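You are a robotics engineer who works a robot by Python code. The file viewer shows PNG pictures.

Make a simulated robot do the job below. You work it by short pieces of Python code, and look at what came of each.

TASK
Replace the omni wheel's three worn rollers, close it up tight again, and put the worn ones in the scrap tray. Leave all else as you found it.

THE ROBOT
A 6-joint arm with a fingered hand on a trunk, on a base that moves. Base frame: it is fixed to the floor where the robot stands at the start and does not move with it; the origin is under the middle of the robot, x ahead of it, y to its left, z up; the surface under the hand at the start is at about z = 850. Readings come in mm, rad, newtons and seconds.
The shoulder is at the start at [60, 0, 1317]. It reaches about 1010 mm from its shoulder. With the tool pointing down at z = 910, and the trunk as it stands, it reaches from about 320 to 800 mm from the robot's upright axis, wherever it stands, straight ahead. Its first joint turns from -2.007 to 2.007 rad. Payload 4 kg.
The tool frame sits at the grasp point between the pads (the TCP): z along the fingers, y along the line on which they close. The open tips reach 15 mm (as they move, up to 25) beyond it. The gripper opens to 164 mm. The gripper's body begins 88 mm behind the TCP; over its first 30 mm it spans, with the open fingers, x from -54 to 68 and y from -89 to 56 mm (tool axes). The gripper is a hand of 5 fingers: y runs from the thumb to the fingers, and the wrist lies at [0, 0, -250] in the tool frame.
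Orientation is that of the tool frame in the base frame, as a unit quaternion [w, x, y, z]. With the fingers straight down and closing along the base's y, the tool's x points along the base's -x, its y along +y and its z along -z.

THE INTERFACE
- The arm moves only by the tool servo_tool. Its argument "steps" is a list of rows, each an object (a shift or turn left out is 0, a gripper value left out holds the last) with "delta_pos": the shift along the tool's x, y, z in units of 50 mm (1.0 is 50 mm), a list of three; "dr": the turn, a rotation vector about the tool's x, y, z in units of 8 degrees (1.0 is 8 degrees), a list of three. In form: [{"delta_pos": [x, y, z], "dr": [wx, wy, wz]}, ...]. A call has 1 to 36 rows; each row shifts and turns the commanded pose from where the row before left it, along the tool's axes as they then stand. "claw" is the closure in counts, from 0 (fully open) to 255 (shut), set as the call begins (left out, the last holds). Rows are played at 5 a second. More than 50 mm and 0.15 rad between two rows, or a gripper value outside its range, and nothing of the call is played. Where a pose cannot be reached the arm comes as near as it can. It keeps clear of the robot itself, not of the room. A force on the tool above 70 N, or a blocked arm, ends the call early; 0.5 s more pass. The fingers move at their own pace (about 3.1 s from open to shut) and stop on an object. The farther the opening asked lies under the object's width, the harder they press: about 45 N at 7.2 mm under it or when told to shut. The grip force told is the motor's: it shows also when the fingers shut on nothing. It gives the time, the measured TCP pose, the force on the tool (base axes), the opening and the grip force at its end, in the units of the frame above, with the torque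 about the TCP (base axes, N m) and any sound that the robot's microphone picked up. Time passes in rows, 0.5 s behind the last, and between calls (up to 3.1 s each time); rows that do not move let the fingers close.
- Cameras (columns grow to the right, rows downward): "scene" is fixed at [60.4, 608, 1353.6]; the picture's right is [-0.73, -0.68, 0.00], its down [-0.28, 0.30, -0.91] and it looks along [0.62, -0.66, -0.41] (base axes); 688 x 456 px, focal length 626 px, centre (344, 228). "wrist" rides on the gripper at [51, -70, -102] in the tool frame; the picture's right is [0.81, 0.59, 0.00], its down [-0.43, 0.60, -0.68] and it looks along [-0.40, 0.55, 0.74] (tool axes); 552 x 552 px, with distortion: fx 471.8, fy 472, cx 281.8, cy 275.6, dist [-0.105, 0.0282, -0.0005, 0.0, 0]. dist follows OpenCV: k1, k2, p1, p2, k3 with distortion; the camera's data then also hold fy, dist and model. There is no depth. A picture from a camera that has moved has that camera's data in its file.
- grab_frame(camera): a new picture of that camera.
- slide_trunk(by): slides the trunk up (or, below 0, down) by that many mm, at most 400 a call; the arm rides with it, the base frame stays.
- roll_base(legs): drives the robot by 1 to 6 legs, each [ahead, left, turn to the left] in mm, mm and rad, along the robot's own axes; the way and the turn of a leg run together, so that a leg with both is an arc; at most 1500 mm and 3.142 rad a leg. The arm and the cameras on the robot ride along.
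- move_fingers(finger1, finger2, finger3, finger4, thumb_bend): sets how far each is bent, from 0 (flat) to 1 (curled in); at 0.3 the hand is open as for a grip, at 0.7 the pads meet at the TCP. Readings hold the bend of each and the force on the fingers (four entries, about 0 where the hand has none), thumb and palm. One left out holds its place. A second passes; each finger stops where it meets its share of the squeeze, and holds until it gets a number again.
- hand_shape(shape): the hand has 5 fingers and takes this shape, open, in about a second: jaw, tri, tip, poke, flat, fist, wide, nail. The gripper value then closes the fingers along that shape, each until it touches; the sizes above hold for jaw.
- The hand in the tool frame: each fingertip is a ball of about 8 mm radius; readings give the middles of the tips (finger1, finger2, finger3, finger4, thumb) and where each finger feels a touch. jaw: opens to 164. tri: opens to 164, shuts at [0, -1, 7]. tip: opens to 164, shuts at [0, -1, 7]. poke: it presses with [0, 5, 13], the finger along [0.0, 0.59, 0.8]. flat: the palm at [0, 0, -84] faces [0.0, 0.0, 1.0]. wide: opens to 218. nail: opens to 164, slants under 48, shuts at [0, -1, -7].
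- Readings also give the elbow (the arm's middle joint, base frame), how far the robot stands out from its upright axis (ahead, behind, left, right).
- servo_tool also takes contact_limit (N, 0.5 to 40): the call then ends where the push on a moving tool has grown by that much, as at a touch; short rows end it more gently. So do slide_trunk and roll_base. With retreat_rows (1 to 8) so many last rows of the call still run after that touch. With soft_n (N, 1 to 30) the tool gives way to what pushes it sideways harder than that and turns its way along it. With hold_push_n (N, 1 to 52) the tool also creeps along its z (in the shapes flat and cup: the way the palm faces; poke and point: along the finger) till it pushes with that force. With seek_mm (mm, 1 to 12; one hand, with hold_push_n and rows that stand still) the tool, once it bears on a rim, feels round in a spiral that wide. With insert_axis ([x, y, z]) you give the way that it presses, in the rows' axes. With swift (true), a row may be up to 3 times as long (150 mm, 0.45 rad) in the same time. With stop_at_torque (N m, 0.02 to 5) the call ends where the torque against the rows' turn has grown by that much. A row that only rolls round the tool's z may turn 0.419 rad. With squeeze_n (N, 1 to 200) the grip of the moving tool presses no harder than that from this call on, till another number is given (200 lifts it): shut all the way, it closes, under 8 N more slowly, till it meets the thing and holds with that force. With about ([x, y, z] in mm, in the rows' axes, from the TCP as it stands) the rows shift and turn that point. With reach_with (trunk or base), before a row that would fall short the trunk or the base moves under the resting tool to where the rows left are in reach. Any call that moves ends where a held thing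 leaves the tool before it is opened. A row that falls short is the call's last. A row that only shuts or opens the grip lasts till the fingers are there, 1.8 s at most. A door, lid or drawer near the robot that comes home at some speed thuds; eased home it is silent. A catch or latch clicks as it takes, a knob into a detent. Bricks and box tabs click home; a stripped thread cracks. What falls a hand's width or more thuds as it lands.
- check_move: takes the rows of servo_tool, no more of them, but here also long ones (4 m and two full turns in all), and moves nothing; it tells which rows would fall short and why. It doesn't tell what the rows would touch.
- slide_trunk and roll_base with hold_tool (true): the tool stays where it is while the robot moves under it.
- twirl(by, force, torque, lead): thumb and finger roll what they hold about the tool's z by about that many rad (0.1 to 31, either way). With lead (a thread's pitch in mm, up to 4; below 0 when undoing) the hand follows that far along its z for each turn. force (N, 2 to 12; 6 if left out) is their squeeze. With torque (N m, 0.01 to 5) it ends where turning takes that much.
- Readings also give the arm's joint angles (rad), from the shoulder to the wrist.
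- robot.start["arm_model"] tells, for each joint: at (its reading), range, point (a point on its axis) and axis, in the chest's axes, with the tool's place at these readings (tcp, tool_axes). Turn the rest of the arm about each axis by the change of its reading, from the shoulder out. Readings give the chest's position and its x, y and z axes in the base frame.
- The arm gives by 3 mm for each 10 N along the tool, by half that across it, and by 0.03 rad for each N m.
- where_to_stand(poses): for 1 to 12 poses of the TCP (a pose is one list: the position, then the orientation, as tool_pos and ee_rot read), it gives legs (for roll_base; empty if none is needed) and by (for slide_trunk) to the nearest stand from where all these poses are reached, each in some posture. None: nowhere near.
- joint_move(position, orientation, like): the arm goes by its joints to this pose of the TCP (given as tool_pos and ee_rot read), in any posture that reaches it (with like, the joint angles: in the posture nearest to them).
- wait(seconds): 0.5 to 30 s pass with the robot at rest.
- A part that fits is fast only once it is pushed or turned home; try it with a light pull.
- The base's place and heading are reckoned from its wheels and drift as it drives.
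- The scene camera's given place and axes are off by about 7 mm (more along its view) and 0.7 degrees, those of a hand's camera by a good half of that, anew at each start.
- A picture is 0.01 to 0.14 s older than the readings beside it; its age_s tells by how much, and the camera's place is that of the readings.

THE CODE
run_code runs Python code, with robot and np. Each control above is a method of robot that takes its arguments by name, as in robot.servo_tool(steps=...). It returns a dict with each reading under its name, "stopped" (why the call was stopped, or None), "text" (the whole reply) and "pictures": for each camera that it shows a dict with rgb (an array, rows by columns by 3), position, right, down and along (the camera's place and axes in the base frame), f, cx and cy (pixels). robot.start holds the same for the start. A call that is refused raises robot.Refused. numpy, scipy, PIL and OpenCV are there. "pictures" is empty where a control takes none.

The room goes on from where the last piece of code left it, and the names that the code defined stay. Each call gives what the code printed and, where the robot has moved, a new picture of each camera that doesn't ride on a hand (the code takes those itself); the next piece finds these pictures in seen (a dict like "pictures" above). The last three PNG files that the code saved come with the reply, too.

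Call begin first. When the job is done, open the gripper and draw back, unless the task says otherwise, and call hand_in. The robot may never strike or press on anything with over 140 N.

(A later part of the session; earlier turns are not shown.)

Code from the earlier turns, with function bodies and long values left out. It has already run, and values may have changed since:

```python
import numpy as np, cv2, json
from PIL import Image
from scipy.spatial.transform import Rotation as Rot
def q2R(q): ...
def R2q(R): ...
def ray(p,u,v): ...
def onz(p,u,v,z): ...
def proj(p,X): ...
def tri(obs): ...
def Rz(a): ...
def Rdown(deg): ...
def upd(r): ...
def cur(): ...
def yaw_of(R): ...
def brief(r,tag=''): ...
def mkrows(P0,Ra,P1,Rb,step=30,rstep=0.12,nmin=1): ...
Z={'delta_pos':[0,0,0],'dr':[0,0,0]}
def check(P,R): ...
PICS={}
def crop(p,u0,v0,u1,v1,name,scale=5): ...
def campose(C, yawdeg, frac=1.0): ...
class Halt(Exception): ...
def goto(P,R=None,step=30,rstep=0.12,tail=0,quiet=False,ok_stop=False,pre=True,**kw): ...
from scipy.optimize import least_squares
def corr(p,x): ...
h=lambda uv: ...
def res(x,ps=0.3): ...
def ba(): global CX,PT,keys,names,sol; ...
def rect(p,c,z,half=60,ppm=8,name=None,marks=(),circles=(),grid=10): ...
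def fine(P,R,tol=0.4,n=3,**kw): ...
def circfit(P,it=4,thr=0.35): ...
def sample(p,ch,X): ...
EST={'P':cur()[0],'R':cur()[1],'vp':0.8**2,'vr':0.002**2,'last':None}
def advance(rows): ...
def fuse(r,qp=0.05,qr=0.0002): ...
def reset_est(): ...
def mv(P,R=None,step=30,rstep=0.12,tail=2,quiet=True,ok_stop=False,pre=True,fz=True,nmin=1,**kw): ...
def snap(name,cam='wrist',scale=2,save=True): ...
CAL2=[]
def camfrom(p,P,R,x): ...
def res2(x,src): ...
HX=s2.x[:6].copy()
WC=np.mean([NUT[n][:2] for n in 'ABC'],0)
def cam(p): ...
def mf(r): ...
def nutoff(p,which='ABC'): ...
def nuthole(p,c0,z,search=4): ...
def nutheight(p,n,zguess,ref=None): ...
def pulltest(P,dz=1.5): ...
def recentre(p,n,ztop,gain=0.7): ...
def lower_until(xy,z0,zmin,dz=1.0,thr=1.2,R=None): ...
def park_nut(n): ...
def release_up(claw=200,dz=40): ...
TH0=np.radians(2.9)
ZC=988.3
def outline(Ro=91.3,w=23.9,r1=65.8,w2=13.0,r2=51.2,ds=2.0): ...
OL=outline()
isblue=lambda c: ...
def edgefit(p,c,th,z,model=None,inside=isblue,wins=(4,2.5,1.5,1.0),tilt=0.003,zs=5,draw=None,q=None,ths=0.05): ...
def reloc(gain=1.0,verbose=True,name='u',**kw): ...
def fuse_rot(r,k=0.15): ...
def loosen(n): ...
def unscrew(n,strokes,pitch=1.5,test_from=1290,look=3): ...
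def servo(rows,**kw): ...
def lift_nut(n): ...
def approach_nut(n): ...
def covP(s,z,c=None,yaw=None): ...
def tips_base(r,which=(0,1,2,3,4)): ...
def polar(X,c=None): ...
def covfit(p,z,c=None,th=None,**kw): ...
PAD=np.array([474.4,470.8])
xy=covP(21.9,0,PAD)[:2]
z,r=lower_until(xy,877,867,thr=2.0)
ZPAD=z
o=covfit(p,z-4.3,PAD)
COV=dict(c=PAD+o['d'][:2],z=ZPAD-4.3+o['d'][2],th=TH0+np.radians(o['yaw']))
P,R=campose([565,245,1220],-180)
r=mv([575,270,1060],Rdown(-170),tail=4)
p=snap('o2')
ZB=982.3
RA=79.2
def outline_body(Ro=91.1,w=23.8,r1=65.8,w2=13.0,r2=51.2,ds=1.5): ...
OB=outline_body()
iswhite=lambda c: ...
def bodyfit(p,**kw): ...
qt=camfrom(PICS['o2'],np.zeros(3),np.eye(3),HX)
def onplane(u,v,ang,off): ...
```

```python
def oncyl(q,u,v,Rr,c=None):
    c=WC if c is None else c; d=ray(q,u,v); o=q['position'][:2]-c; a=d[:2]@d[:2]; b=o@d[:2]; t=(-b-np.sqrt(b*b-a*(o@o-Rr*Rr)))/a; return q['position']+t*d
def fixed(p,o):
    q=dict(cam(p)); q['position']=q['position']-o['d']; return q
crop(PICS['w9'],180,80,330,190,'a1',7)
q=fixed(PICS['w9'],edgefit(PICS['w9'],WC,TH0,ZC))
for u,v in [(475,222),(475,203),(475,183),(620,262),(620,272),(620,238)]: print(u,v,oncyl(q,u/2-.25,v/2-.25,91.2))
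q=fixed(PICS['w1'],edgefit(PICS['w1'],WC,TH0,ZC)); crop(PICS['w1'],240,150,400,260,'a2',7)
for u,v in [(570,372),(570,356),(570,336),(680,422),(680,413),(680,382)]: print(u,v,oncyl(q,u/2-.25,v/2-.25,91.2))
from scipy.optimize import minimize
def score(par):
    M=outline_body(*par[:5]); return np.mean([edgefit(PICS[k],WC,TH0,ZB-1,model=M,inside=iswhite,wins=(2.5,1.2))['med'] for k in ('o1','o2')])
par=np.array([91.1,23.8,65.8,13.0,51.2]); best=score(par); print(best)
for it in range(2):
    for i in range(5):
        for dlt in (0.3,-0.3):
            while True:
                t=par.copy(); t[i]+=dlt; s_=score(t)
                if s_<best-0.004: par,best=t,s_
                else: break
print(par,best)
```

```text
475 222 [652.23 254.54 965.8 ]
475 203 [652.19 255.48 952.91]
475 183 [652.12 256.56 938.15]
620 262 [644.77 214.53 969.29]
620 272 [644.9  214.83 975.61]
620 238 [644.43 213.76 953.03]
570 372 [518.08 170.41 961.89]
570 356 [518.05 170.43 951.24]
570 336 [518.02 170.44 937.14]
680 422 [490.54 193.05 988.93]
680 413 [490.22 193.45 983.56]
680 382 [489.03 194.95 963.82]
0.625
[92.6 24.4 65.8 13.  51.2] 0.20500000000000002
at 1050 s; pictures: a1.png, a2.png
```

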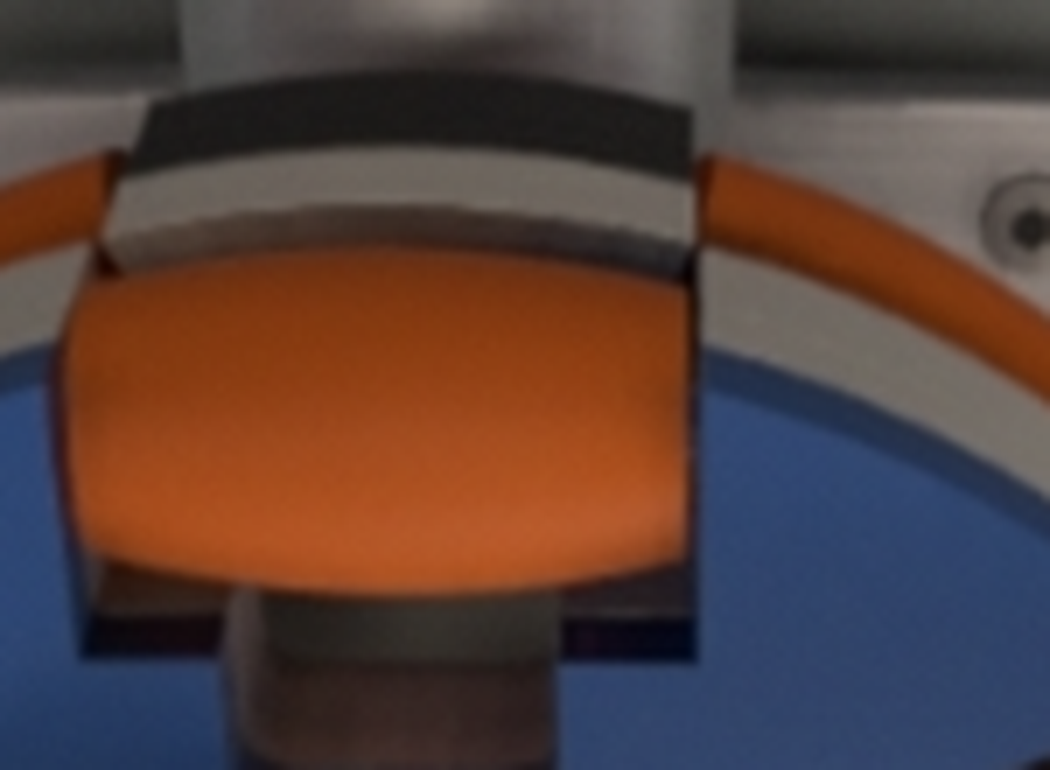

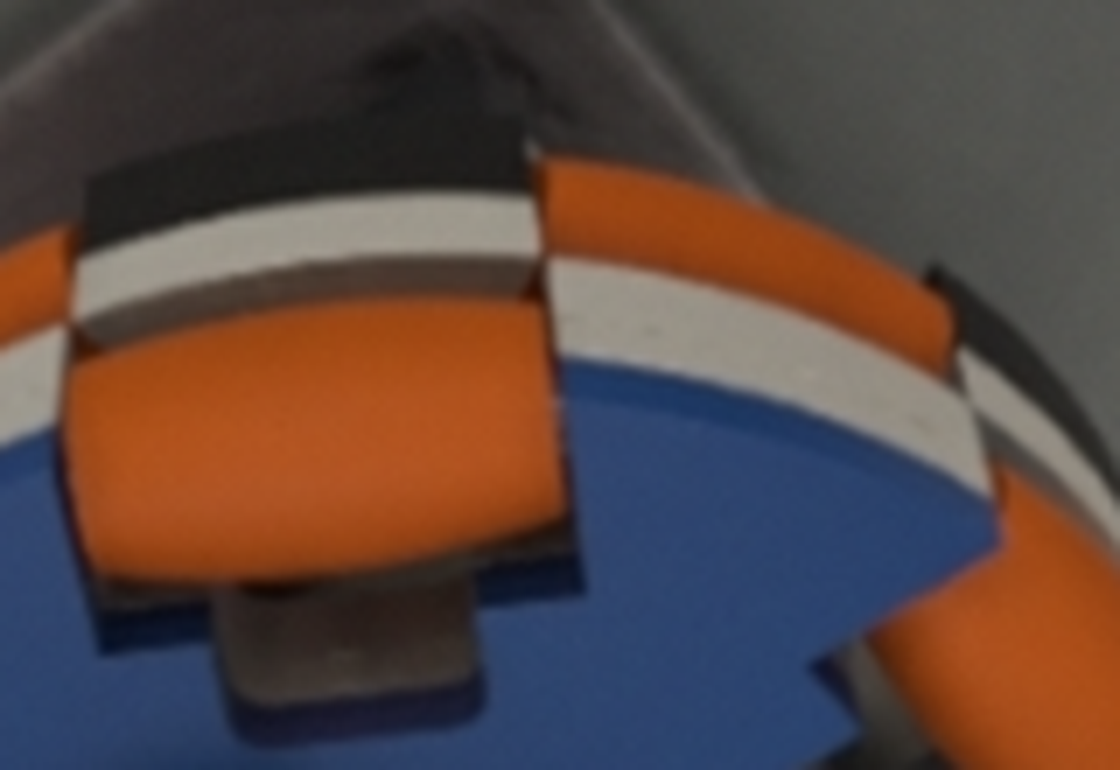

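```python
BV=['o1','o2']
for i,(yaw,z,dx,dy) in enumerate([(-170,1035,0,0),(-215,1045,20,0),(-120,1070,-10,30),(-70,1040,-20,0),(-20,1075,-30,-20),(30,1040,0,-20),(80,1060,20,-30),(30,1100,-10,-50)]):
    r=mv([WC[0]+dx,WC[1]+dy,z],Rdown(yaw),tail=4); snap('b%d'%i,save=False); BV.append('b%d'%i)
def outline_g(par,kind,ds=1.5):
    Ro,w,r1,w2,r2,si,se_,so=par; pts=[];nr=[];g=[]
    def seg(a,b,n,gi,m=1.2):
        a=np.array(a,float);b=np.array(b,float);L=np.linalg.norm(b-a)
        for t in np.arange(m,L-m+1e-6,ds): pts.append(a+(b-a)*t/L); nr.append(n); g.append(gi)
    for s in (1,-1):
        if kind=='body':
            seg((r1,s*w),(r1+4,s*w),(0,-s),1); seg((r1,s*(w2+3)),(r1,s*w),(1,0),2); seg((r2+3,s*w2),(r1-2,s*w2),(0,-s),3)
            seg((si,s*se_),(so,s*se_),(0,-s),6); seg((si,s*25.5),(si,s*se_),(1,0),5); seg((so,s*25.5),(so,s*se_),(-1,0),7)
        else:
            seg((r1,s*w),(np.sqrt(Ro**2-w*w),s*w),(0,-s),1); seg((r1,s*w2),(r1,s*w),(1,0),2); seg((r2+3,s*w2),(r1,s*w2),(0,-s),3)
    seg((r2,-w2+3),(r2,w2-3),(1,0),4)
    a0=np.arcsin(w/Ro); m=0.12 if kind=='body' else 0.02
    for a in np.arange(a0+m,np.pi/3-a0-m,ds/Ro): pts.append((Ro*np.cos(a),Ro*np.sin(a))); nr.append((np.cos(a),np.sin(a))); g.append(0)
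    pts=np.array(pts);nr=np.array(nr,float)
    return np.vstack([pts@Rz(k*np.pi/3)[:2,:2].T for k in range(6)]),np.vstack([nr@Rz(k*np.pi/3)[:2,:2].T for k in range(6)]),np.tile(g,6)
SG=np.array([1,-1,1,-1,1,1,-1,-1.])
def edgefit(p,c,th,z,model=None,inside=isblue,wins=(4,2.5,1.5,1.0),tilt=0.003,zs=5,draw=None,q=None,ths=0.05,keep=None):
    pts,nr=(model or OL)[:2]; q=q or cam(p); im=cv2.GaussianBlur(p['rgb'].astype(np.float32),(0,0),0.6)
    x=np.zeros(6)
    def W(x,Pl):
        return np.c_[Pl,np.zeros(len(Pl))]@(Rot.from_rotvec([x[4],x[5],0]).as_matrix()@Rz(th+x[3])).T+np.r_[c[0],c[1],z]+x[:3]
    for win in wins:
        s=np.linspace(-win-0.8,win+0.8,41); L=(pts[:,None,:]+s[None,:,None]*nr[:,None,:]).reshape(-1,2)
        Xw=W(x,L); uv=proj(q,Xw).reshape(len(pts),41,2).astype(np.float32)
        dd=Xw-q['position']; front=((dd@q['along'])/np.linalg.norm(dd,axis=1)>0.7).reshape(len(pts),41).all(1)
        ok=((uv>1)&(uv<550)).all((1,2))&front
        prof=cv2.remap(im,uv[...,0],uv[...,1],cv2.INTER_LINEAR)
        ins=prof[:,:3].mean(1); ok&=inside(ins)
        dist=np.linalg.norm(prof-ins[:,None],axis=2); g=np.gradient(dist,axis=1)/(s[1]-s[0])
        first=(dist>np.maximum(14,0.2*np.linalg.norm(ins,axis=1))[:,None]).argmax(1)
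        idx=np.arange(41)[None]; near=np.abs(idx-first[:,None])*(s[1]-s[0])<0.8
        gg=np.maximum(g,0)*near; se=(gg**2*s).sum(1)/((gg**2).sum(1)+1e-9); ok&=(first>2)&(gg.max(1)>12)
        out=prof[np.arange(len(pts)),np.minimum(first+int(1.0/(s[1]-s[0])),40)]
        ok&=~((out[:,1]>1.35*out[:,0])&(out[:,1]>0.92*out[:,2]))
        if ok.sum()<15: return None
        E=pts[ok]+se[ok,None]*nr[ok]; uvE=proj(q,W(x,E)); t=proj(q,W(x,E+0.5*nr[ok]@[[0,1],[-1,0]]))-uvE; nn=t@[[0,1],[-1,0]]; nn/=np.linalg.norm(nn,axis=1)[:,None]
        f=lambda x:np.r_[((proj(q,W(x,pts[ok]))-uvE)*nn).sum(1)]
        pri=lambda x:np.r_[x[2]/zs,x[3]/ths,x[4:]/tilt]
        def F(x):
            e=f(x); return np.r_[np.sign(e)*np.sqrt(2*np.log1p((e/0.7)**2/2))*0.7/1.5,pri(x)]
        x=least_squares(F,x,x_scale=[1,1,1,.01,.01,.01]).x
    e=f(x)
    if keep is not None: keep.append((q,ok,uvE,nn,x))
    if draw:
        I=cv2.resize(p['rgb'],None,fx=2,fy=2,interpolation=cv2.INTER_CUBIC)
        for (u,v),o in zip(proj(q,W(x,pts))*2+0.5,ok):
            if abs(u)<3000 and abs(v)<3000: cv2.circle(I,(int(round(u)),int(round(v))),1,(0,255,0) if o else (255,0,0),-1)
        Image.fromarray(I).save(draw+'.png')
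    return dict(d=x[:3],yaw=round(float(np.degrees(x[3])),2),tilt=np.degrees(x[4:]),n=int(ok.sum()),med=round(float(np.median(np.abs(e))),2))
def jointfit(views,par,kind,z,inside):
    M=outline_g(par,kind); K=[]
    for k in views: edgefit(PICS[k],WC,TH0,z,model=M,inside=inside,keep=K)
    def F(y):
        out=[]; g=y[:8]; com=y[8:14]
        for j,(q,ok,uvE,nn,_) in enumerate(K):
            x=y[14+6*j:20+6*j]; xx=x+com; Pl=M[0][ok]+(g*SG)[M[2][ok],None]*M[1][ok]
            X=np.c_[Pl,np.zeros(len(Pl))]@(Rot.from_rotvec([xx[4],xx[5],0]).as_matrix()@Rz(TH0+xx[3])).T+np.r_[WC,z]+xx[:3]
            e=((proj(q,X)-uvE)*nn).sum(1); out.append(np.sign(e)*np.sqrt(2*np.log1p((e/0.7)**2/2))*0.7/1.0); out.append(np.r_[x[:3]/0.6,x[3:]/0.002])
        out.append(g/3); return np.concatenate(out)
    y=least_squares(F,np.r_[np.zeros(14),np.ravel([k[4] for k in K])],x_scale='jac').x
    print(kind,par+y[:8],'common',y[8:11],np.degrees(y[11:14])); print(y[14:].reshape(-1,6)[:,:3].T); return par+y[:8],y[8:14]
parB=np.array([91.1,23.8,65.3,13.0,50.8,75.5,30.7,82.0])
for i in range(2): parB,comB=jointfit(BV,parB,'body',ZB,iswhite)
parC,comC=jointfit(CAL2[:13],np.array([91.3,23.9,65.8,13,51.2,75,30,82]),'cover',ZC,isblue)
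```

```text
body [91.9  24.09 65.35 13.1  50.88 76.39 31.14 83.41] common [ 0.54  0.06 -2.66] [-0.16 -0.13 -0.07]
[[-0.59 -0.41 -0.06  0.12 -0.37  0.07 -0.16  0.31  0.72  0.37]
 [-0.11  0.86 -0.68 -0.06 -0.07 -0.54  0.39 -0.49  0.69  0.01]
 [ 0.02  0.22  0.32  0.38  0.24 -0.66 -0.04  0.01 -0.06 -0.44]]
body [91.91 24.09 65.35 13.09 50.88 76.42 31.13 83.44] common [ 0.54  0.07 -2.67] [-0.16 -0.13 -0.06]
[[-0.59 -0.41 -0.07  0.12 -0.36  0.07 -0.15  0.31  0.71  0.37]
 [-0.11  0.85 -0.68 -0.06 -0.08 -0.55  0.39 -0.48  0.7   0.03]
 [ 0.03  0.22  0.33  0.39  0.23 -0.66 -0.03  0.02 -0.07 -0.45]]
cover [91.94 24.17 65.57 13.14 51.05 75.   30.   82.  ] common [ 0.05  0.09 -0.63] [-0.02  0.12 -0.  ]
[[ 0.3   0.17  0.32  0.41 -0.36  0.08 -0.52  0.09 -0.13 -0.21 -0.47  0.08
   0.23]
 [-0.17 -0.41  0.22  0.51 -0.59  0.14  0.59 -0.05 -0.37  0.22 -0.28  0.03
   0.17]
 [ 0.03  0.59  0.37  0.76 -0.43  0.   -0.14 -0.35 -0.19  0.34 -0.34 -0.33
  -0.31]]
at 1069 s; pictures: scene
```

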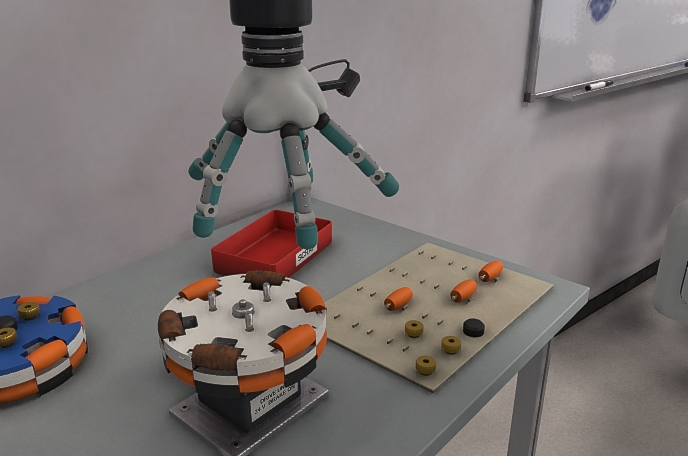

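```python
ZC=987.7; ZB=981.7; RA=80.0
OL=outline_g(parC,'cover',2.0); OB=outline_g(parB,'body')
MODE={'m':'body'}
def wheelfit(p,**kw):
    return edgefit(p,WC,TH0,ZB,model=OB,inside=iswhite,**kw) if MODE['m']=='body' else edgefit(p,WC,TH0,ZC,model=OL,**kw)
def reloc(gain=1.0,verbose=True,name='u',nmin=50,**kw):
    p=snap(name,save=False); o=wheelfit(p,**kw)
    if o is None or o['n']<nmin or o['med']>0.6: print('reloc failed',o); return None
    rv=np.radians(np.r_[o['tilt'],o['yaw']]); c=np.r_[WC,ZB]
    EST['P']=EST['P']-gain*(o['d']+np.cross(rv,EST['P']-c)); EST['R']=Rot.from_rotvec(-gain*rv*[0.4,0.4,0.7]).as_matrix()@EST['R']
    if verbose: print('reloc',o['d'],'yaw',o['yaw'],o['tilt'],o['n'],o['med'])
    return o
def fixedcam(p,o,z=None):
    q=dict(cam(p)); c=np.r_[WC,ZB if z is None else z]; Ri=(Rot.from_rotvec(np.radians(np.r_[o['tilt'],0])).as_matrix()@Rz(np.radians(o['yaw']))).T
    q['position']=c+Ri@(q['position']-c-o['d'])
    for k in ('right','down','along'): q[k]=Ri@q[k]
    return q
SH=np.array([13.0,23.3,10.0])
def rays(q,uv):
    K=np.array([[q['f'],0,q['cx']],[0,q['fy'],q['cy']],[0,0,1]])
    xy=cv2.undistortPointsIter(np.array(uv,float)[:,None,:],K,np.array(q['dist']),None,None,(3,50,1e-9))[:,0]
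    d=q['along']+xy[:,:1]*q['right']+xy[:,1:]*q['down']; return d/np.linalg.norm(d,axis=1)[:,None]
def rsurf(c,a,sh):
    a=a/np.linalg.norm(a); e1=np.cross(a,[0.01,0.02,1]); e1/=np.linalg.norm(e1); e2=np.cross(a,e1)
    s=np.linspace(-sh[1],sh[1],25); rr=sh[0]-(sh[0]-sh[2])*(s/sh[1])**2; t=np.linspace(0,2*np.pi,72,endpoint=False)
    return (c+s[:,None,None]*a+rr[:,None,None]*(np.cos(t)[None,:,None]*e1+np.sin(t)[None,:,None]*e2)).reshape(-1,3)
def rhull(q,c,a,sh,n=120):
    uv=proj(q,rsurf(c,a,sh)); H=uv[cv2.convexHull(uv.astype(np.float32),returnPoints=False)[:,0]]; H=np.vstack([H,H[:1]])
    L=np.r_[0,np.cumsum(np.linalg.norm(np.diff(H,axis=0),axis=1))]; t=np.linspace(0,L[-1],n,endpoint=False)
    g=lambda t:np.c_[np.interp(t%L[-1],L,H[:,0]),np.interp(t%L[-1],L,H[:,1])]
    P=g(t); T=g(t+1.5)-g(t-1.5); N=T@[[0,1],[-1,0]]; N/=np.linalg.norm(N,axis=1)[:,None]; N*=np.sign(((P-P.mean(0))*N).sum(1))[:,None]
    return P,N
def redges(p,q,c,a,sh,win,skip=None):
    P,N=rhull(q,c,a,sh); im=cv2.GaussianBlur(p['rgb'].astype(np.float32),(0,0),0.6)
    s=np.linspace(-win-2,win+2,41); uv=(P[:,None]+s[None,:,None]*N[:,None]).astype(np.float32)
    prof=cv2.remap(im,uv[...,0],uv[...,1],cv2.INTER_LINEAR); ch=prof[...,0]-prof[...,2]
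    ins=prof[:,:3].mean(1); out=prof[:,-3:].mean(1)
    org=lambda c:(c[:,0]>1.7*c[:,1])&(c[:,0]>2.5*c[:,2])&(c[:,0]>35)
    ok=((uv>1)&(uv<550)).all((1,2))&org(ins)&~org(out)&~((out[:,1]>1.3*out[:,0]))
    if skip is not None: ok&=~skip(out)
    g=np.maximum(-np.gradient(ch,axis=1),0); j=g.argmax(1); w=g*(np.abs(s[None]-s[j][:,None])<1.6)
    se=(w**2*s).sum(1)/((w**2).sum(1)+1e-9)
    return (P+se[:,None]*N)[ok]
def rsd(q,D,c,a,sh):
    a=a/np.linalg.norm(a); t0=D@(c-q['position']); ts=np.linspace(-30,30,241)
    X=q['position']+(t0[:,None]+ts)[...,None]*D[:,None]-c; s=X@a; rho=np.linalg.norm(X-s[...,None]*a,axis=2)
    k=(sh[0]-sh[2])/sh[1]**2; d1=(rho-(sh[0]-k*s*s))/np.sqrt(1+4*k*k*s*s); d2=np.abs(s)-sh[1]
    return np.where((d1>0)&(d2>0),np.hypot(d1,d2),np.maximum(d1,d2)).min(1)
def rfit(views,c,a,sh=None,fitshape=False,sig=(3,3,3,0.05,0.05),wins=(8,4,2.5),skip=None,draw=None):
    sh=SH if sh is None else sh; c=np.array(c,float); a=np.array(a,float)/np.linalg.norm(a); e1=np.cross([0,0,1.],a); e1/=np.linalg.norm(e1); e2=np.cross(a,e1)
    x=np.zeros(8); par=lambda x:(c+x[0]*a+x[1]*e1+x[2]*e2,a+x[3]*e1+x[4]*e2,sh+x[5:])
    for win in wins:
        E=[redges(p,q,*par(x),win,skip) for p,q in views]; D=[rays(q,e) if len(e) else None for (p,q),e in zip(views,E)]
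        f=lambda x:np.concatenate([rsd(q,d,*par(x)) for (p,q),d in zip(views,D) if d is not None])
        def F(x):
            e=f(x); return np.r_[np.sign(e)*np.sqrt(2*np.log1p((e/0.25)**2/2))*0.5,x[:5]/np.array(sig),x[5:]/(2 if fitshape else 0.01)]
        x=least_squares(F,x,x_scale=[1,1,1,.03,.03,1,1,1],diff_step=None,jac=lambda x:np.array([(F(x+d)-F(x-d))/(2*d.sum()) for d in np.diag([.05,.05,.05,.002,.002,.03,.03,.03])]).T).x
    cc,aa,ss=par(x); aa/=np.linalg.norm(aa); e=f(x)
    if draw:
        p,q=views[0]; Hh=rhull(q,cc,aa,ss)[0]; m=Hh.mean(0); u0,v0=int(m[0]-110),int(m[1]-110); I=np.array(Image.fromarray(p['rgb']).crop((u0,v0,u0+220,v0+220)).resize((880,880),Image.LANCZOS))
        T=lambda uv:tuple(int(round(k)) for k in (uv-[u0,v0]+0.5)*4-0.5)
        for uv in Hh: cv2.circle(I,T(uv),1,(0,255,0),-1)
        for uv in E[0]: cv2.circle(I,T(uv),1,(0,0,255),-1)
        for s_ in (-29.3,29.3): cv2.drawMarker(I,T(proj(q,cc+s_*aa)[0]),(255,255,0),cv2.MARKER_CROSS,12,1)
        Image.fromarray(I).save(draw+'.png')
    return dict(c=cc,a=aa,sh=ss,n=len(e),med=round(float(np.median(np.abs(e))),2))
def slot(k):
    t=TH0+k*np.pi/3; er=np.array([np.cos(t),np.sin(t),0]); return np.r_[WC,0]+RA*er,er,np.array([-er[1],er[0],0])
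VW=[(PICS[k],fixedcam(PICS[k],wheelfit(PICS[k]))) for k in BV]
for k in (0,3,4):
    c,er,et=slot(k); c[2]=978.5
    vs=[(p,q) for p,q in VW if ((c-q['position'])@q['along'])/np.linalg.norm(c-q['position'])>0.8]
    o=rfit(vs,c,et,fitshape=True,draw='e%d'%k); d=o['c']-c; print(k,len(vs),'rad %.2f tan %.2f z %.2f'%(d@er,d@et,o['c'][2]),o['a']@er,o['a'][2],o['sh'],o['n'],o['med'])
```

```text
0 10 rad -0.06 tan 0.01 z 978.67 0.004918114211349258 -0.0039993343516383645 [12.75 22.9   9.82] 932 0.1
3 10 rad -0.03 tan -0.05 z 978.92 -0.001846780881707549 0.0045357304051001175 [12.68 22.86  9.73] 911 0.13
4 10 rad -0.03 tan -0.05 z 978.72 -0.0009348820726119456 0.0005053528589944377 [12.74 22.91  9.83] 852 0.1
at 1069 s; pictures: e0.png, e3.png, e4.png
```

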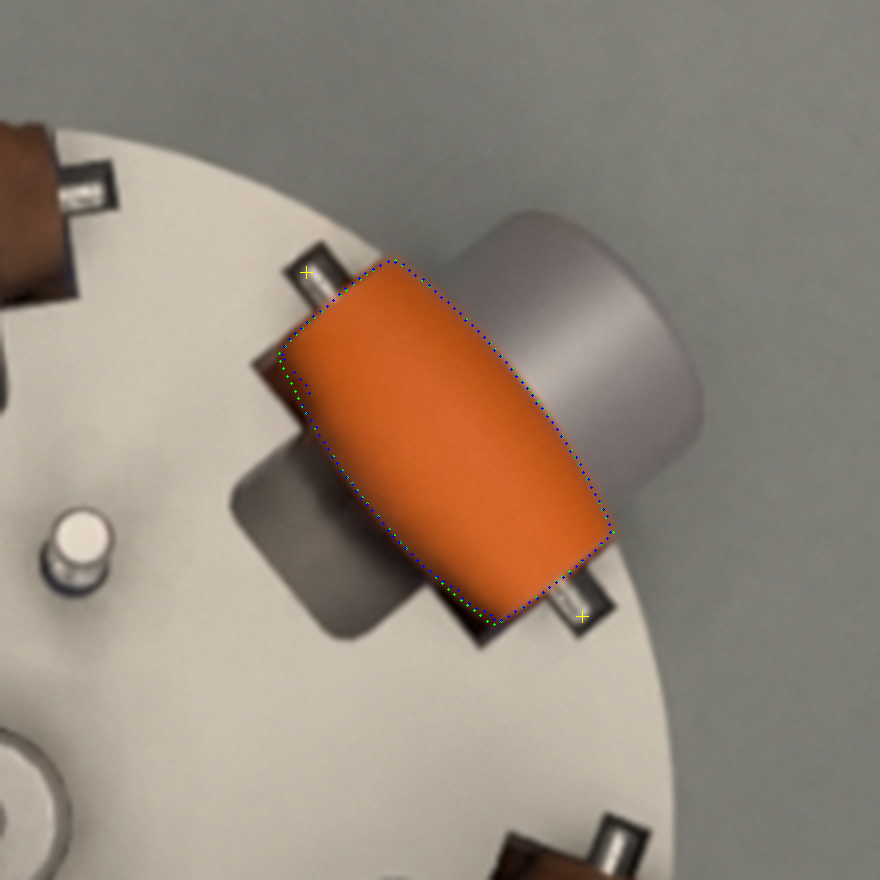

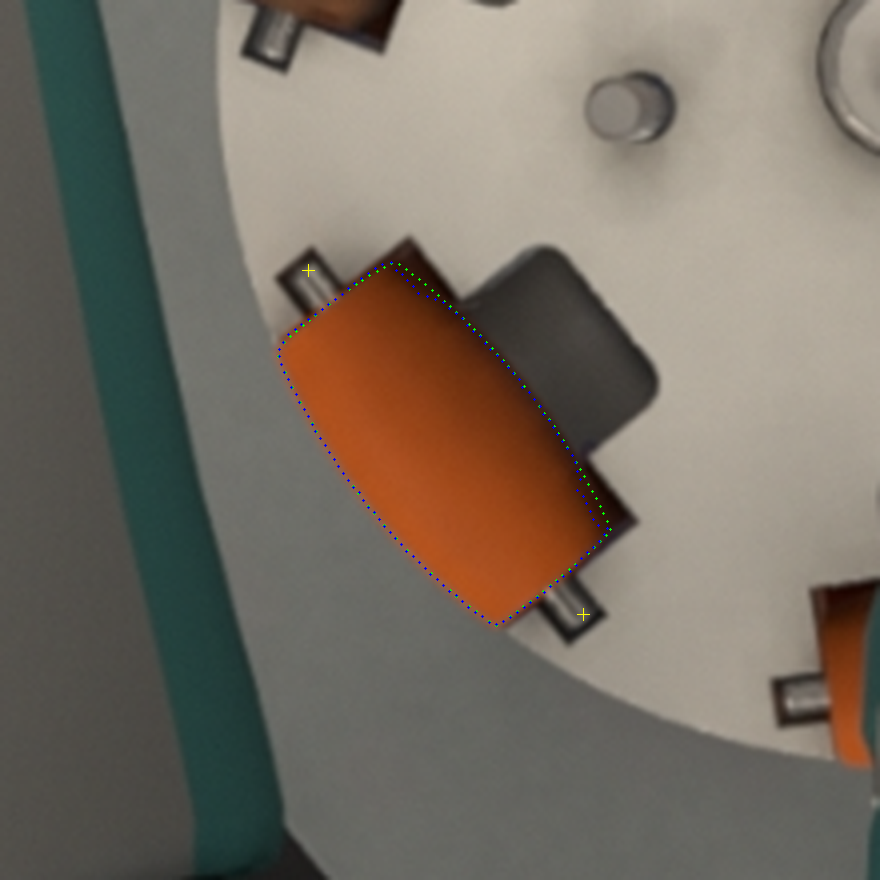

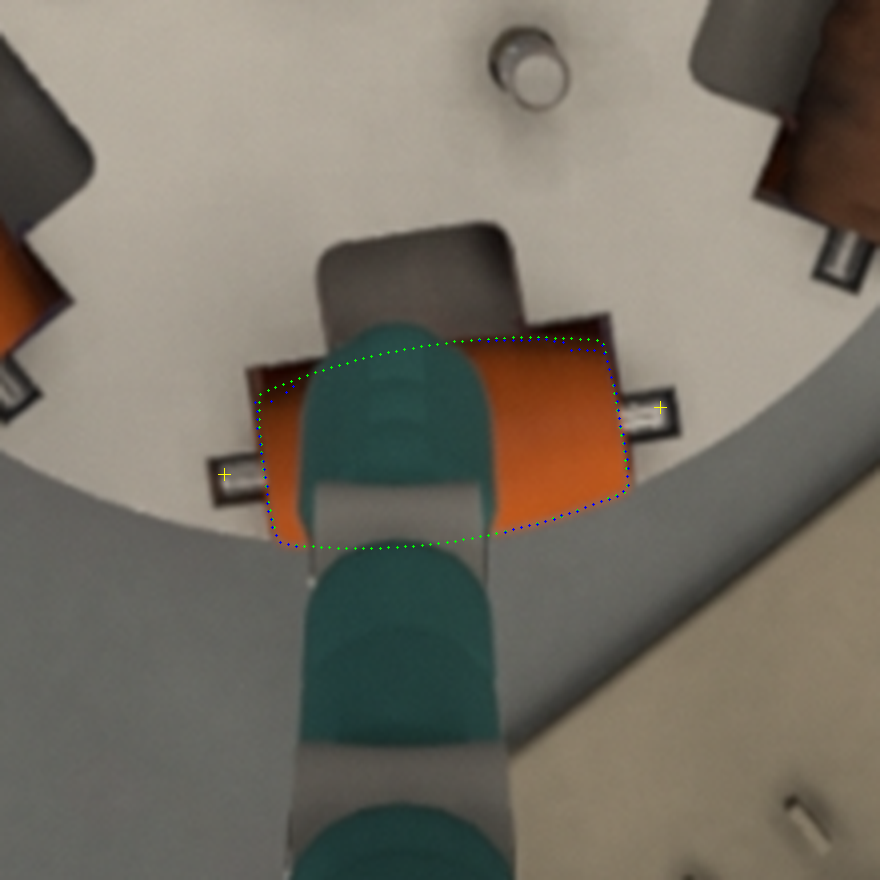

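```python
SH=np.array([12.75,22.9,9.8]); ZR=978.75
RC=np.array([0,-1.6,6.5])
def slotpose(k,th=24,rc=None):
    c,er,et=slot(k); c=c.copy(); c[2]=ZR; t=np.radians(th); ez=np.array([0,0,1.])
    y=er*np.cos(t)-ez*np.sin(t); z=-ez*np.cos(t)-er*np.sin(t); R=np.c_[np.cross(y,z),y,z]
    return c-R@(RC if rc is None else rc),R
def local(k,X):
    c,er,et=slot(k); d=np.atleast_2d(X)-np.r_[WC,0]; return np.c_[d@er,d@et,d[:,2]]
def approach_slot(k):
    P,R=slotpose(k); zt=R[:,2]
    r=mv(P-zt*70,R,claw=196,tail=3); fuse_rot(r); reloc()
    r=mv(P-zt*35,R,step=10,tail=3,fz=False); reloc()
    r=mv(P-zt*20,R,step=6,tail=3,fz=False); reloc(); print(local(k,tips_base(r)),r['joint angles'])
    return P,R
for k in (1,2,5):
    P,R=slotpose(k); print(k,P,yaw_of(R),robot.where_to_stand(poses=[list(P)+R2q(R)])['text'])
P,R=approach_slot(2)
snap('a1'); p=snap('a3','scene',save=False); crop(p,120,230,320,420,'a3',5);
```

```text
1 [599.42 325.7  984.04] -27.100000000000012 legs: [[150.0, 75.0, 0.0]]
by: 0.0
2 [515.42 321.44 984.04] 32.89999999999999 legs: []
by: 0.0
5 [606.79 180.21 984.04] -147.1 legs: []
by: -100.0
reloc [ 0.86 -1.28 -1.54] yaw -0.13 [-0.02  0.06] 150 0.15
reloc [-0.75 -0.34 -0.5 ] yaw -0.04 [-0.05 -0.03] 139 0.12
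reloc [-0.73  1.06 -1.2 ] yaw -0.07 [-0.09 -0.05] 138 0.17
[[  61.92  113.35 1028.68]
 [ 107.08   14.59  988.52]
 [ 107.89  -15.61  988.06]
 [  61.87 -112.65 1029.12]
 [  63.62    0.05 1009.14]] [-0.803, 0.831, 0.0, 1.641, -0.553, 0.846, -0.932]
at 1075 s; pictures: scene, a1.png, a3.png
```

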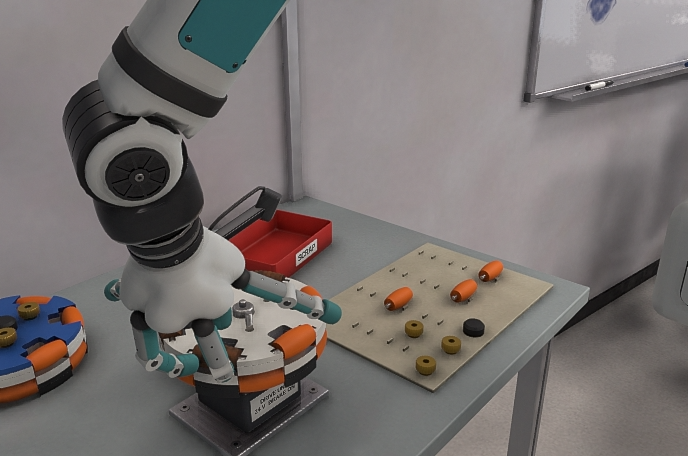

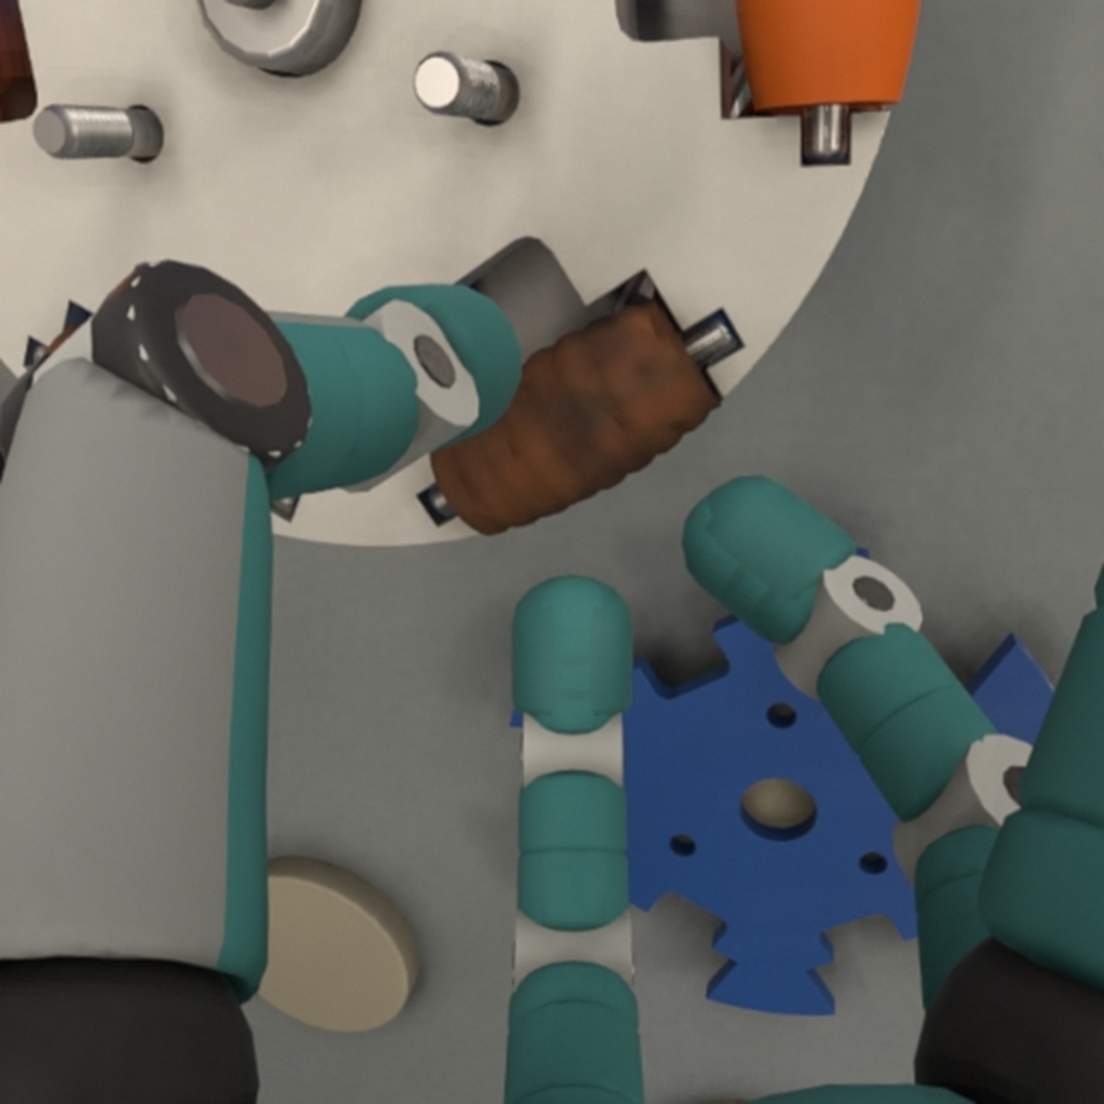

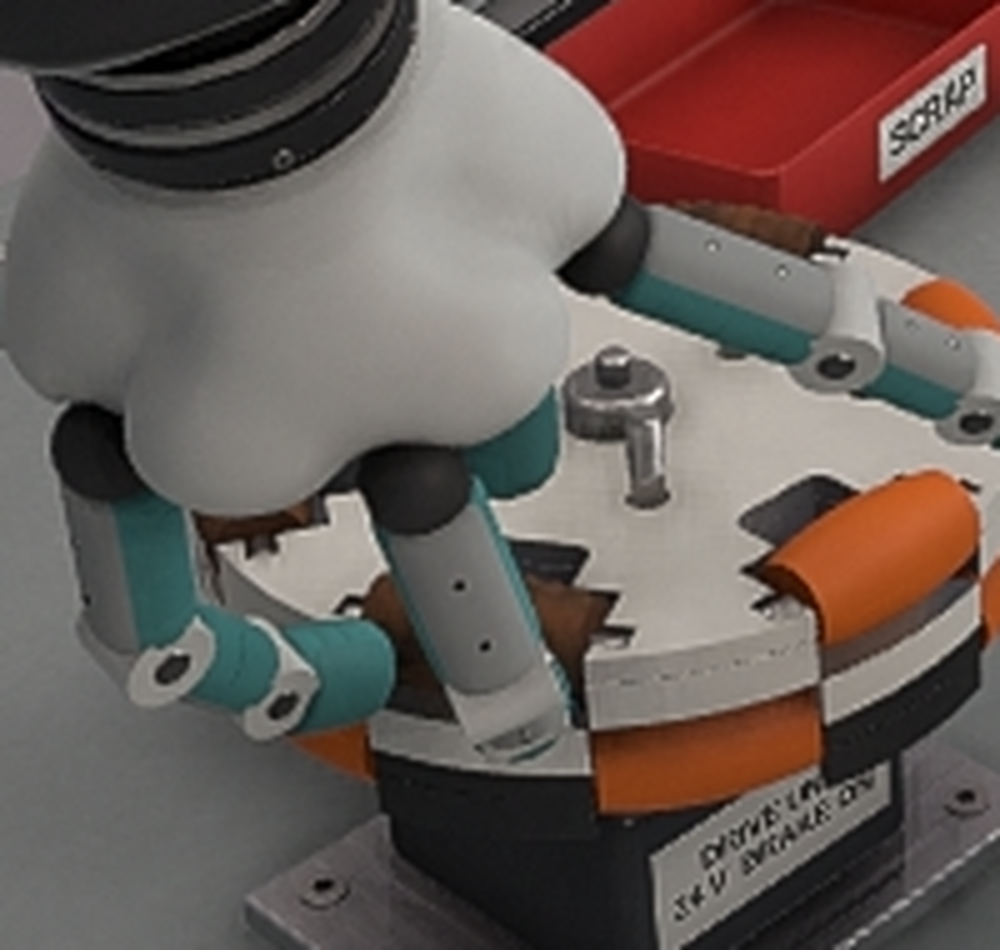

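```python
def down_slot(k):
    P,R=slotpose(k); zt=R[:,2]
    for s in (12,7,3,0):
        r=mv(P-zt*s,R,step=3,tail=3,fz=False); print(s,mf(r),r['finger forces'])
        if s in (12,3): reloc()
        if np.linalg.norm(mf(r))>3: raise Halt('contact')
    print(local(k,tips_base(r)))
def grip_lift(k):
    P,R=slotpose(k)
    r=servo([Z]*8,claw=238,squeeze_n=10); brief(r); print(r['finger forces'],r['fingertips']); snap('a2')
    for dz in (1.5,4,8,14,25):
        r=mv(P+[0,0,dz],R,step=2,tail=3,fz=False); print(dz,mf(r),r['finger forces'],r['gripper_width'])
        if np.linalg.norm(mf(r))>6: raise Halt('force')
down_slot(2); grip_lift(2)
snap('a1'); p=snap('a3','scene',save=False); crop(p,120,230,320,420,'a3',5);
```

```text
12 [ 0.21  0.04 -0.03] [0.0, 0.1, 0.0, 0.0, 0.0, 0.1]
reloc [0.38 0.04 1.  ] yaw -0.08 [-0.03 -0.03] 108 0.16
7 [-0.04  0.24  0.01] [0.0, 0.0, 0.0, 0.0, 0.1, 0.1]
3 [-0.29 -0.21 -0.44] [0.1, 0.1, 0.0, 0.0, 0.0, 0.0]
reloc [-0.04  0.61 -0.82] yaw -0.05 [-0.03  0.02] 109 0.17
0 [-0.32  0.14 -0.15] [0.1, 0.0, 0.1, 0.0, 0.0, 0.0]
[[  55.23  113.3  1009.07]
 [ 100.27   14.5   968.87]
 [ 101.05  -15.7   968.41]
 [  54.98 -112.7  1009.5 ]
 [  56.82    0.    989.53]]
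 t 1081.9 pos [514.1, 323.1, 981.1] yaw 32.9 F [-0.9, 2.5, -0.2] M [0.09, 0.06, -0.01] w 24.9 g 9.5 stop None
    ['mean force: [-0.59, 0.95, 0.23]', 'touch: [-, [11.9, 11.1, 11.1], [-11.4, 11.5, 11.0], -, [0.0, -14.8, 6.0]]', "joints allow a turn about the tool's z of: [3.84, -2.094]"]
[0.0, 5.5, 5.5, 0.1, 8.0, 0.0] [[90.3, -28.8, 3.7], [10.8, 16.2, 6.0], [-10.5, 16.1, 6.8], [-91.5, -30.0, 3.9], [-0.2, -20.1, 6.0]]
1.5 [ 0.25  0.16 -0.63] [0.0, 4.9, 5.6, 0.0, 9.8, 0.0] 25.6
4 [-0.1   0.11 -0.49] [0.1, 4.9, 5.6, 0.0, 9.9, 0.0] 25.8
8 [-0.36 -0.02 -0.68] [0.0, 5.4, 5.3, 0.0, 10.1, 0.1] 25.6
14 [-0.3   0.12 -0.16] [0.0, 5.1, 5.4, 0.1, 10.1, 0.1] 25.5
25 [ 0.5  -0.07 -0.45] [0.0, 4.9, 5.6, 0.0, 10.2, 0.0] 25.5
at 1089 s; pictures: scene, a2.png, a1.png, a3.png
```

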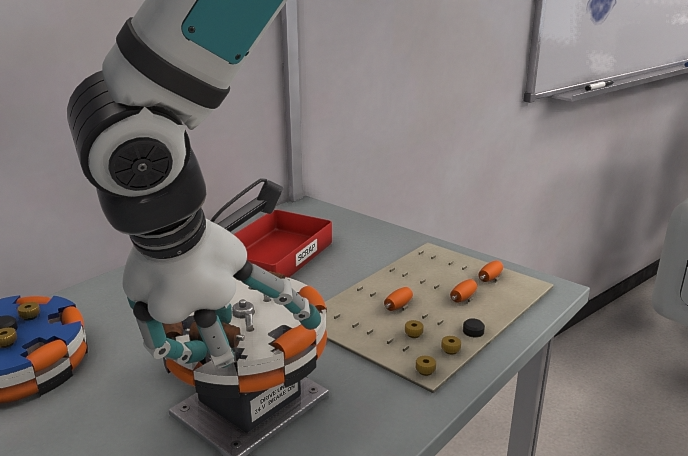

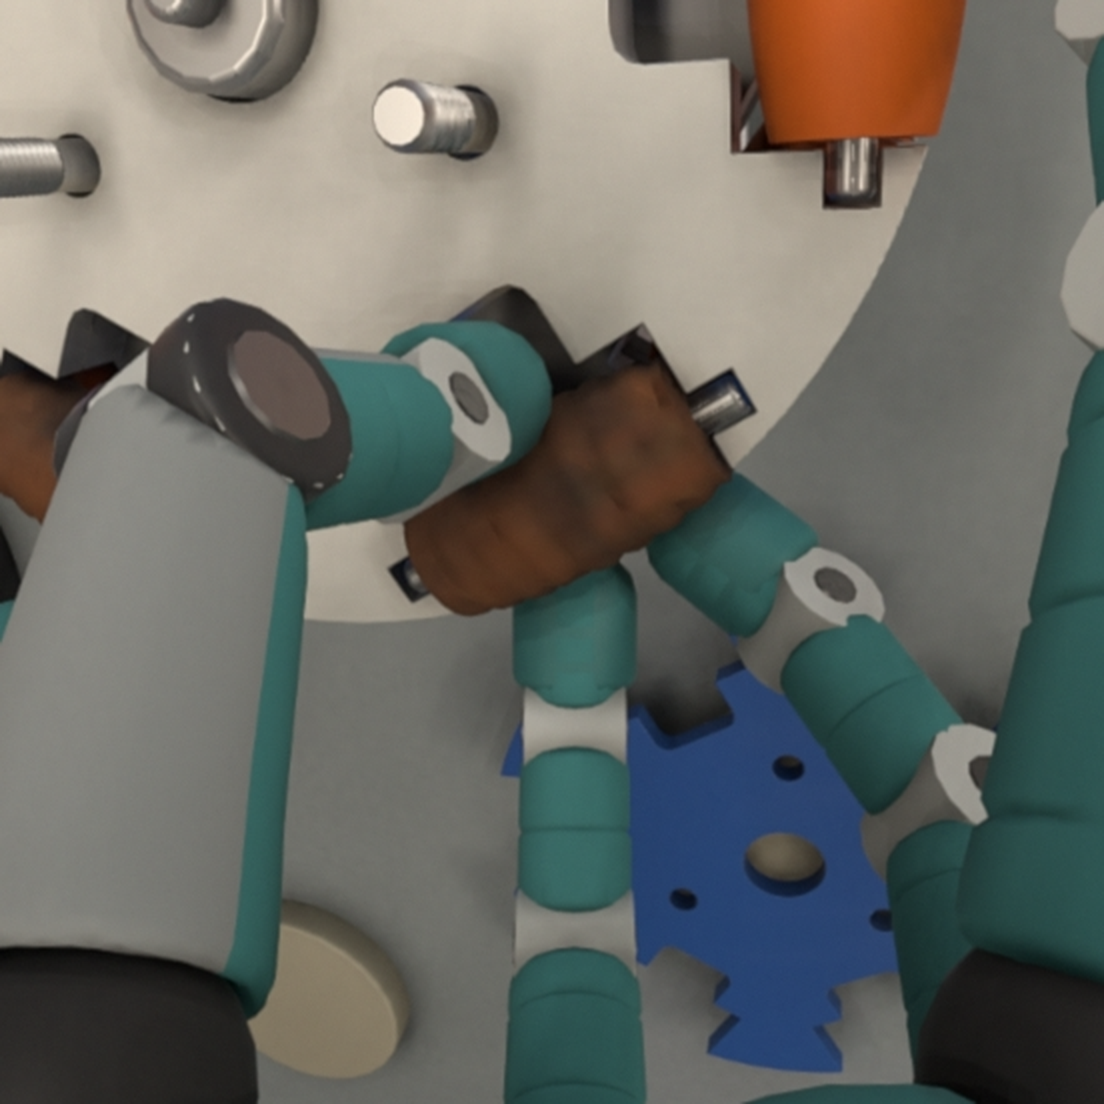

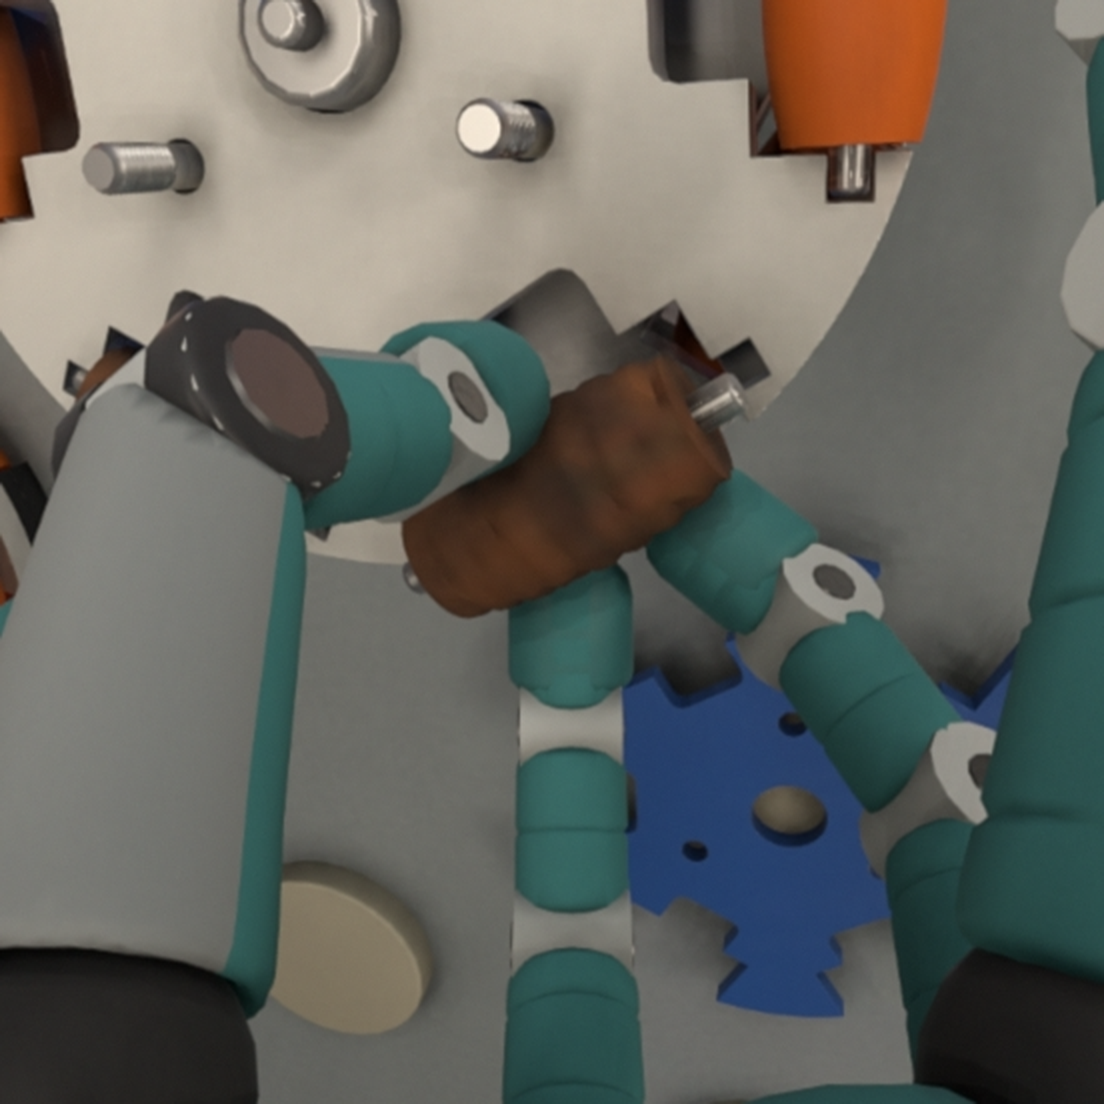

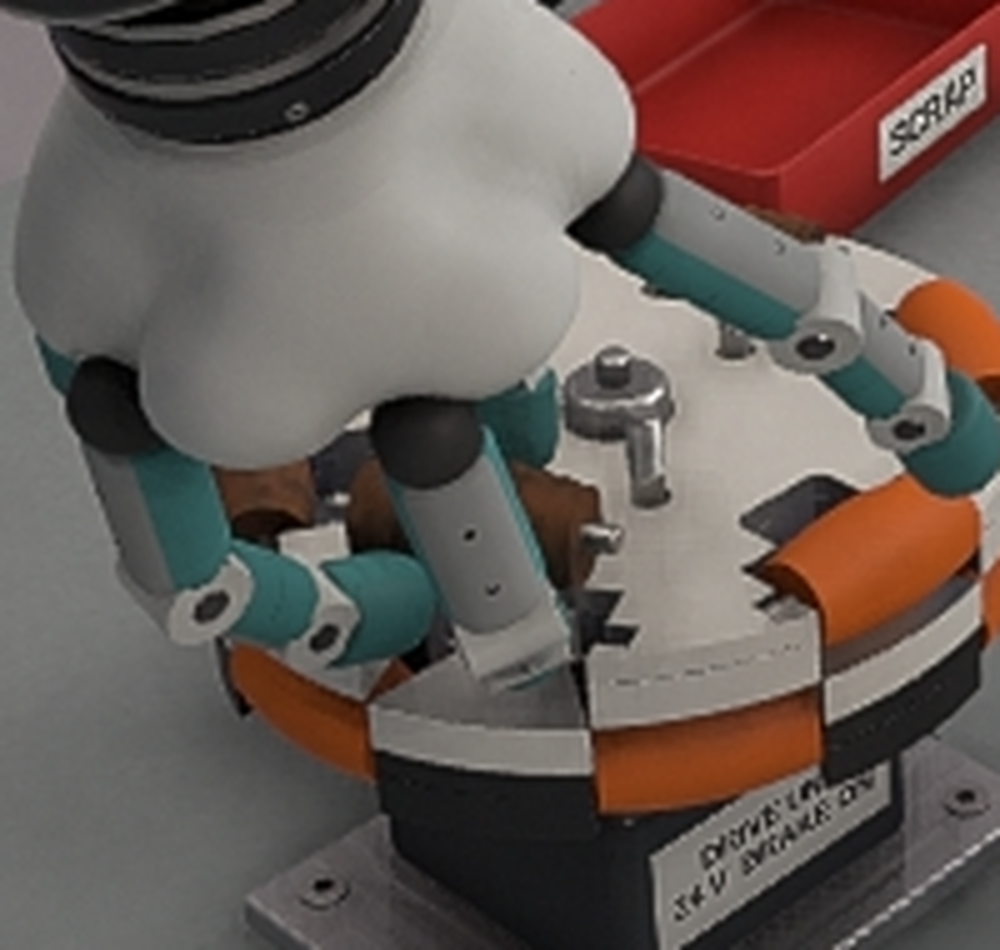

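```python
TR=np.array([[810.0,-133.5],[755.5,49.1],[873.7,83.4],[928.4,-100.5]]); TC=TR.mean(0); tl=TR[1]-TR[0]+TR[2]-TR[3]; tl/=np.linalg.norm(tl); tw=np.array([tl[1],-tl[0]])
print(TC,tl,tw)
def traypose(a,b,z,th=15):
    t=np.radians(th); er=np.r_[tw,0]; ez=np.array([0,0,1.]); y=er*np.cos(t)+ez*np.sin(t); zz=-ez*np.cos(t)+er*np.sin(t); R=np.c_[np.cross(y,zz),y,zz]
    return np.r_[TC+a*tl+b*tw,z]-R@RC,R
r=mv(EST['P']+[0,0,70],step=15)
r=mv([600,150,1080],Rdown(-40),step=20,rstep=0.1)
for a,z,th in [(0,885,15),(-25,885,15),(25,885,15),(0,885,10),(0,885,20)]:
    P,R=traypose(a,0,z,th); print(a,z,th,P,check(P,R).split('fingertips')[0])
```

```text
[841.9  -25.38] [-0.29  0.96] [0.96 0.29]
0 885 15 [841.77 -25.41 891.69] every row is in reach

-25 885 15 [848.91 -49.37 891.69] every row is in reach

25 885 15 [834.63  -1.45 891.69] every row is in reach

0 885 10 [842.33 -25.25 891.68] every row is in reach

0 885 20 [841.21 -25.58 891.66] every row is in reach
at 1093 s; pictures: scene
```

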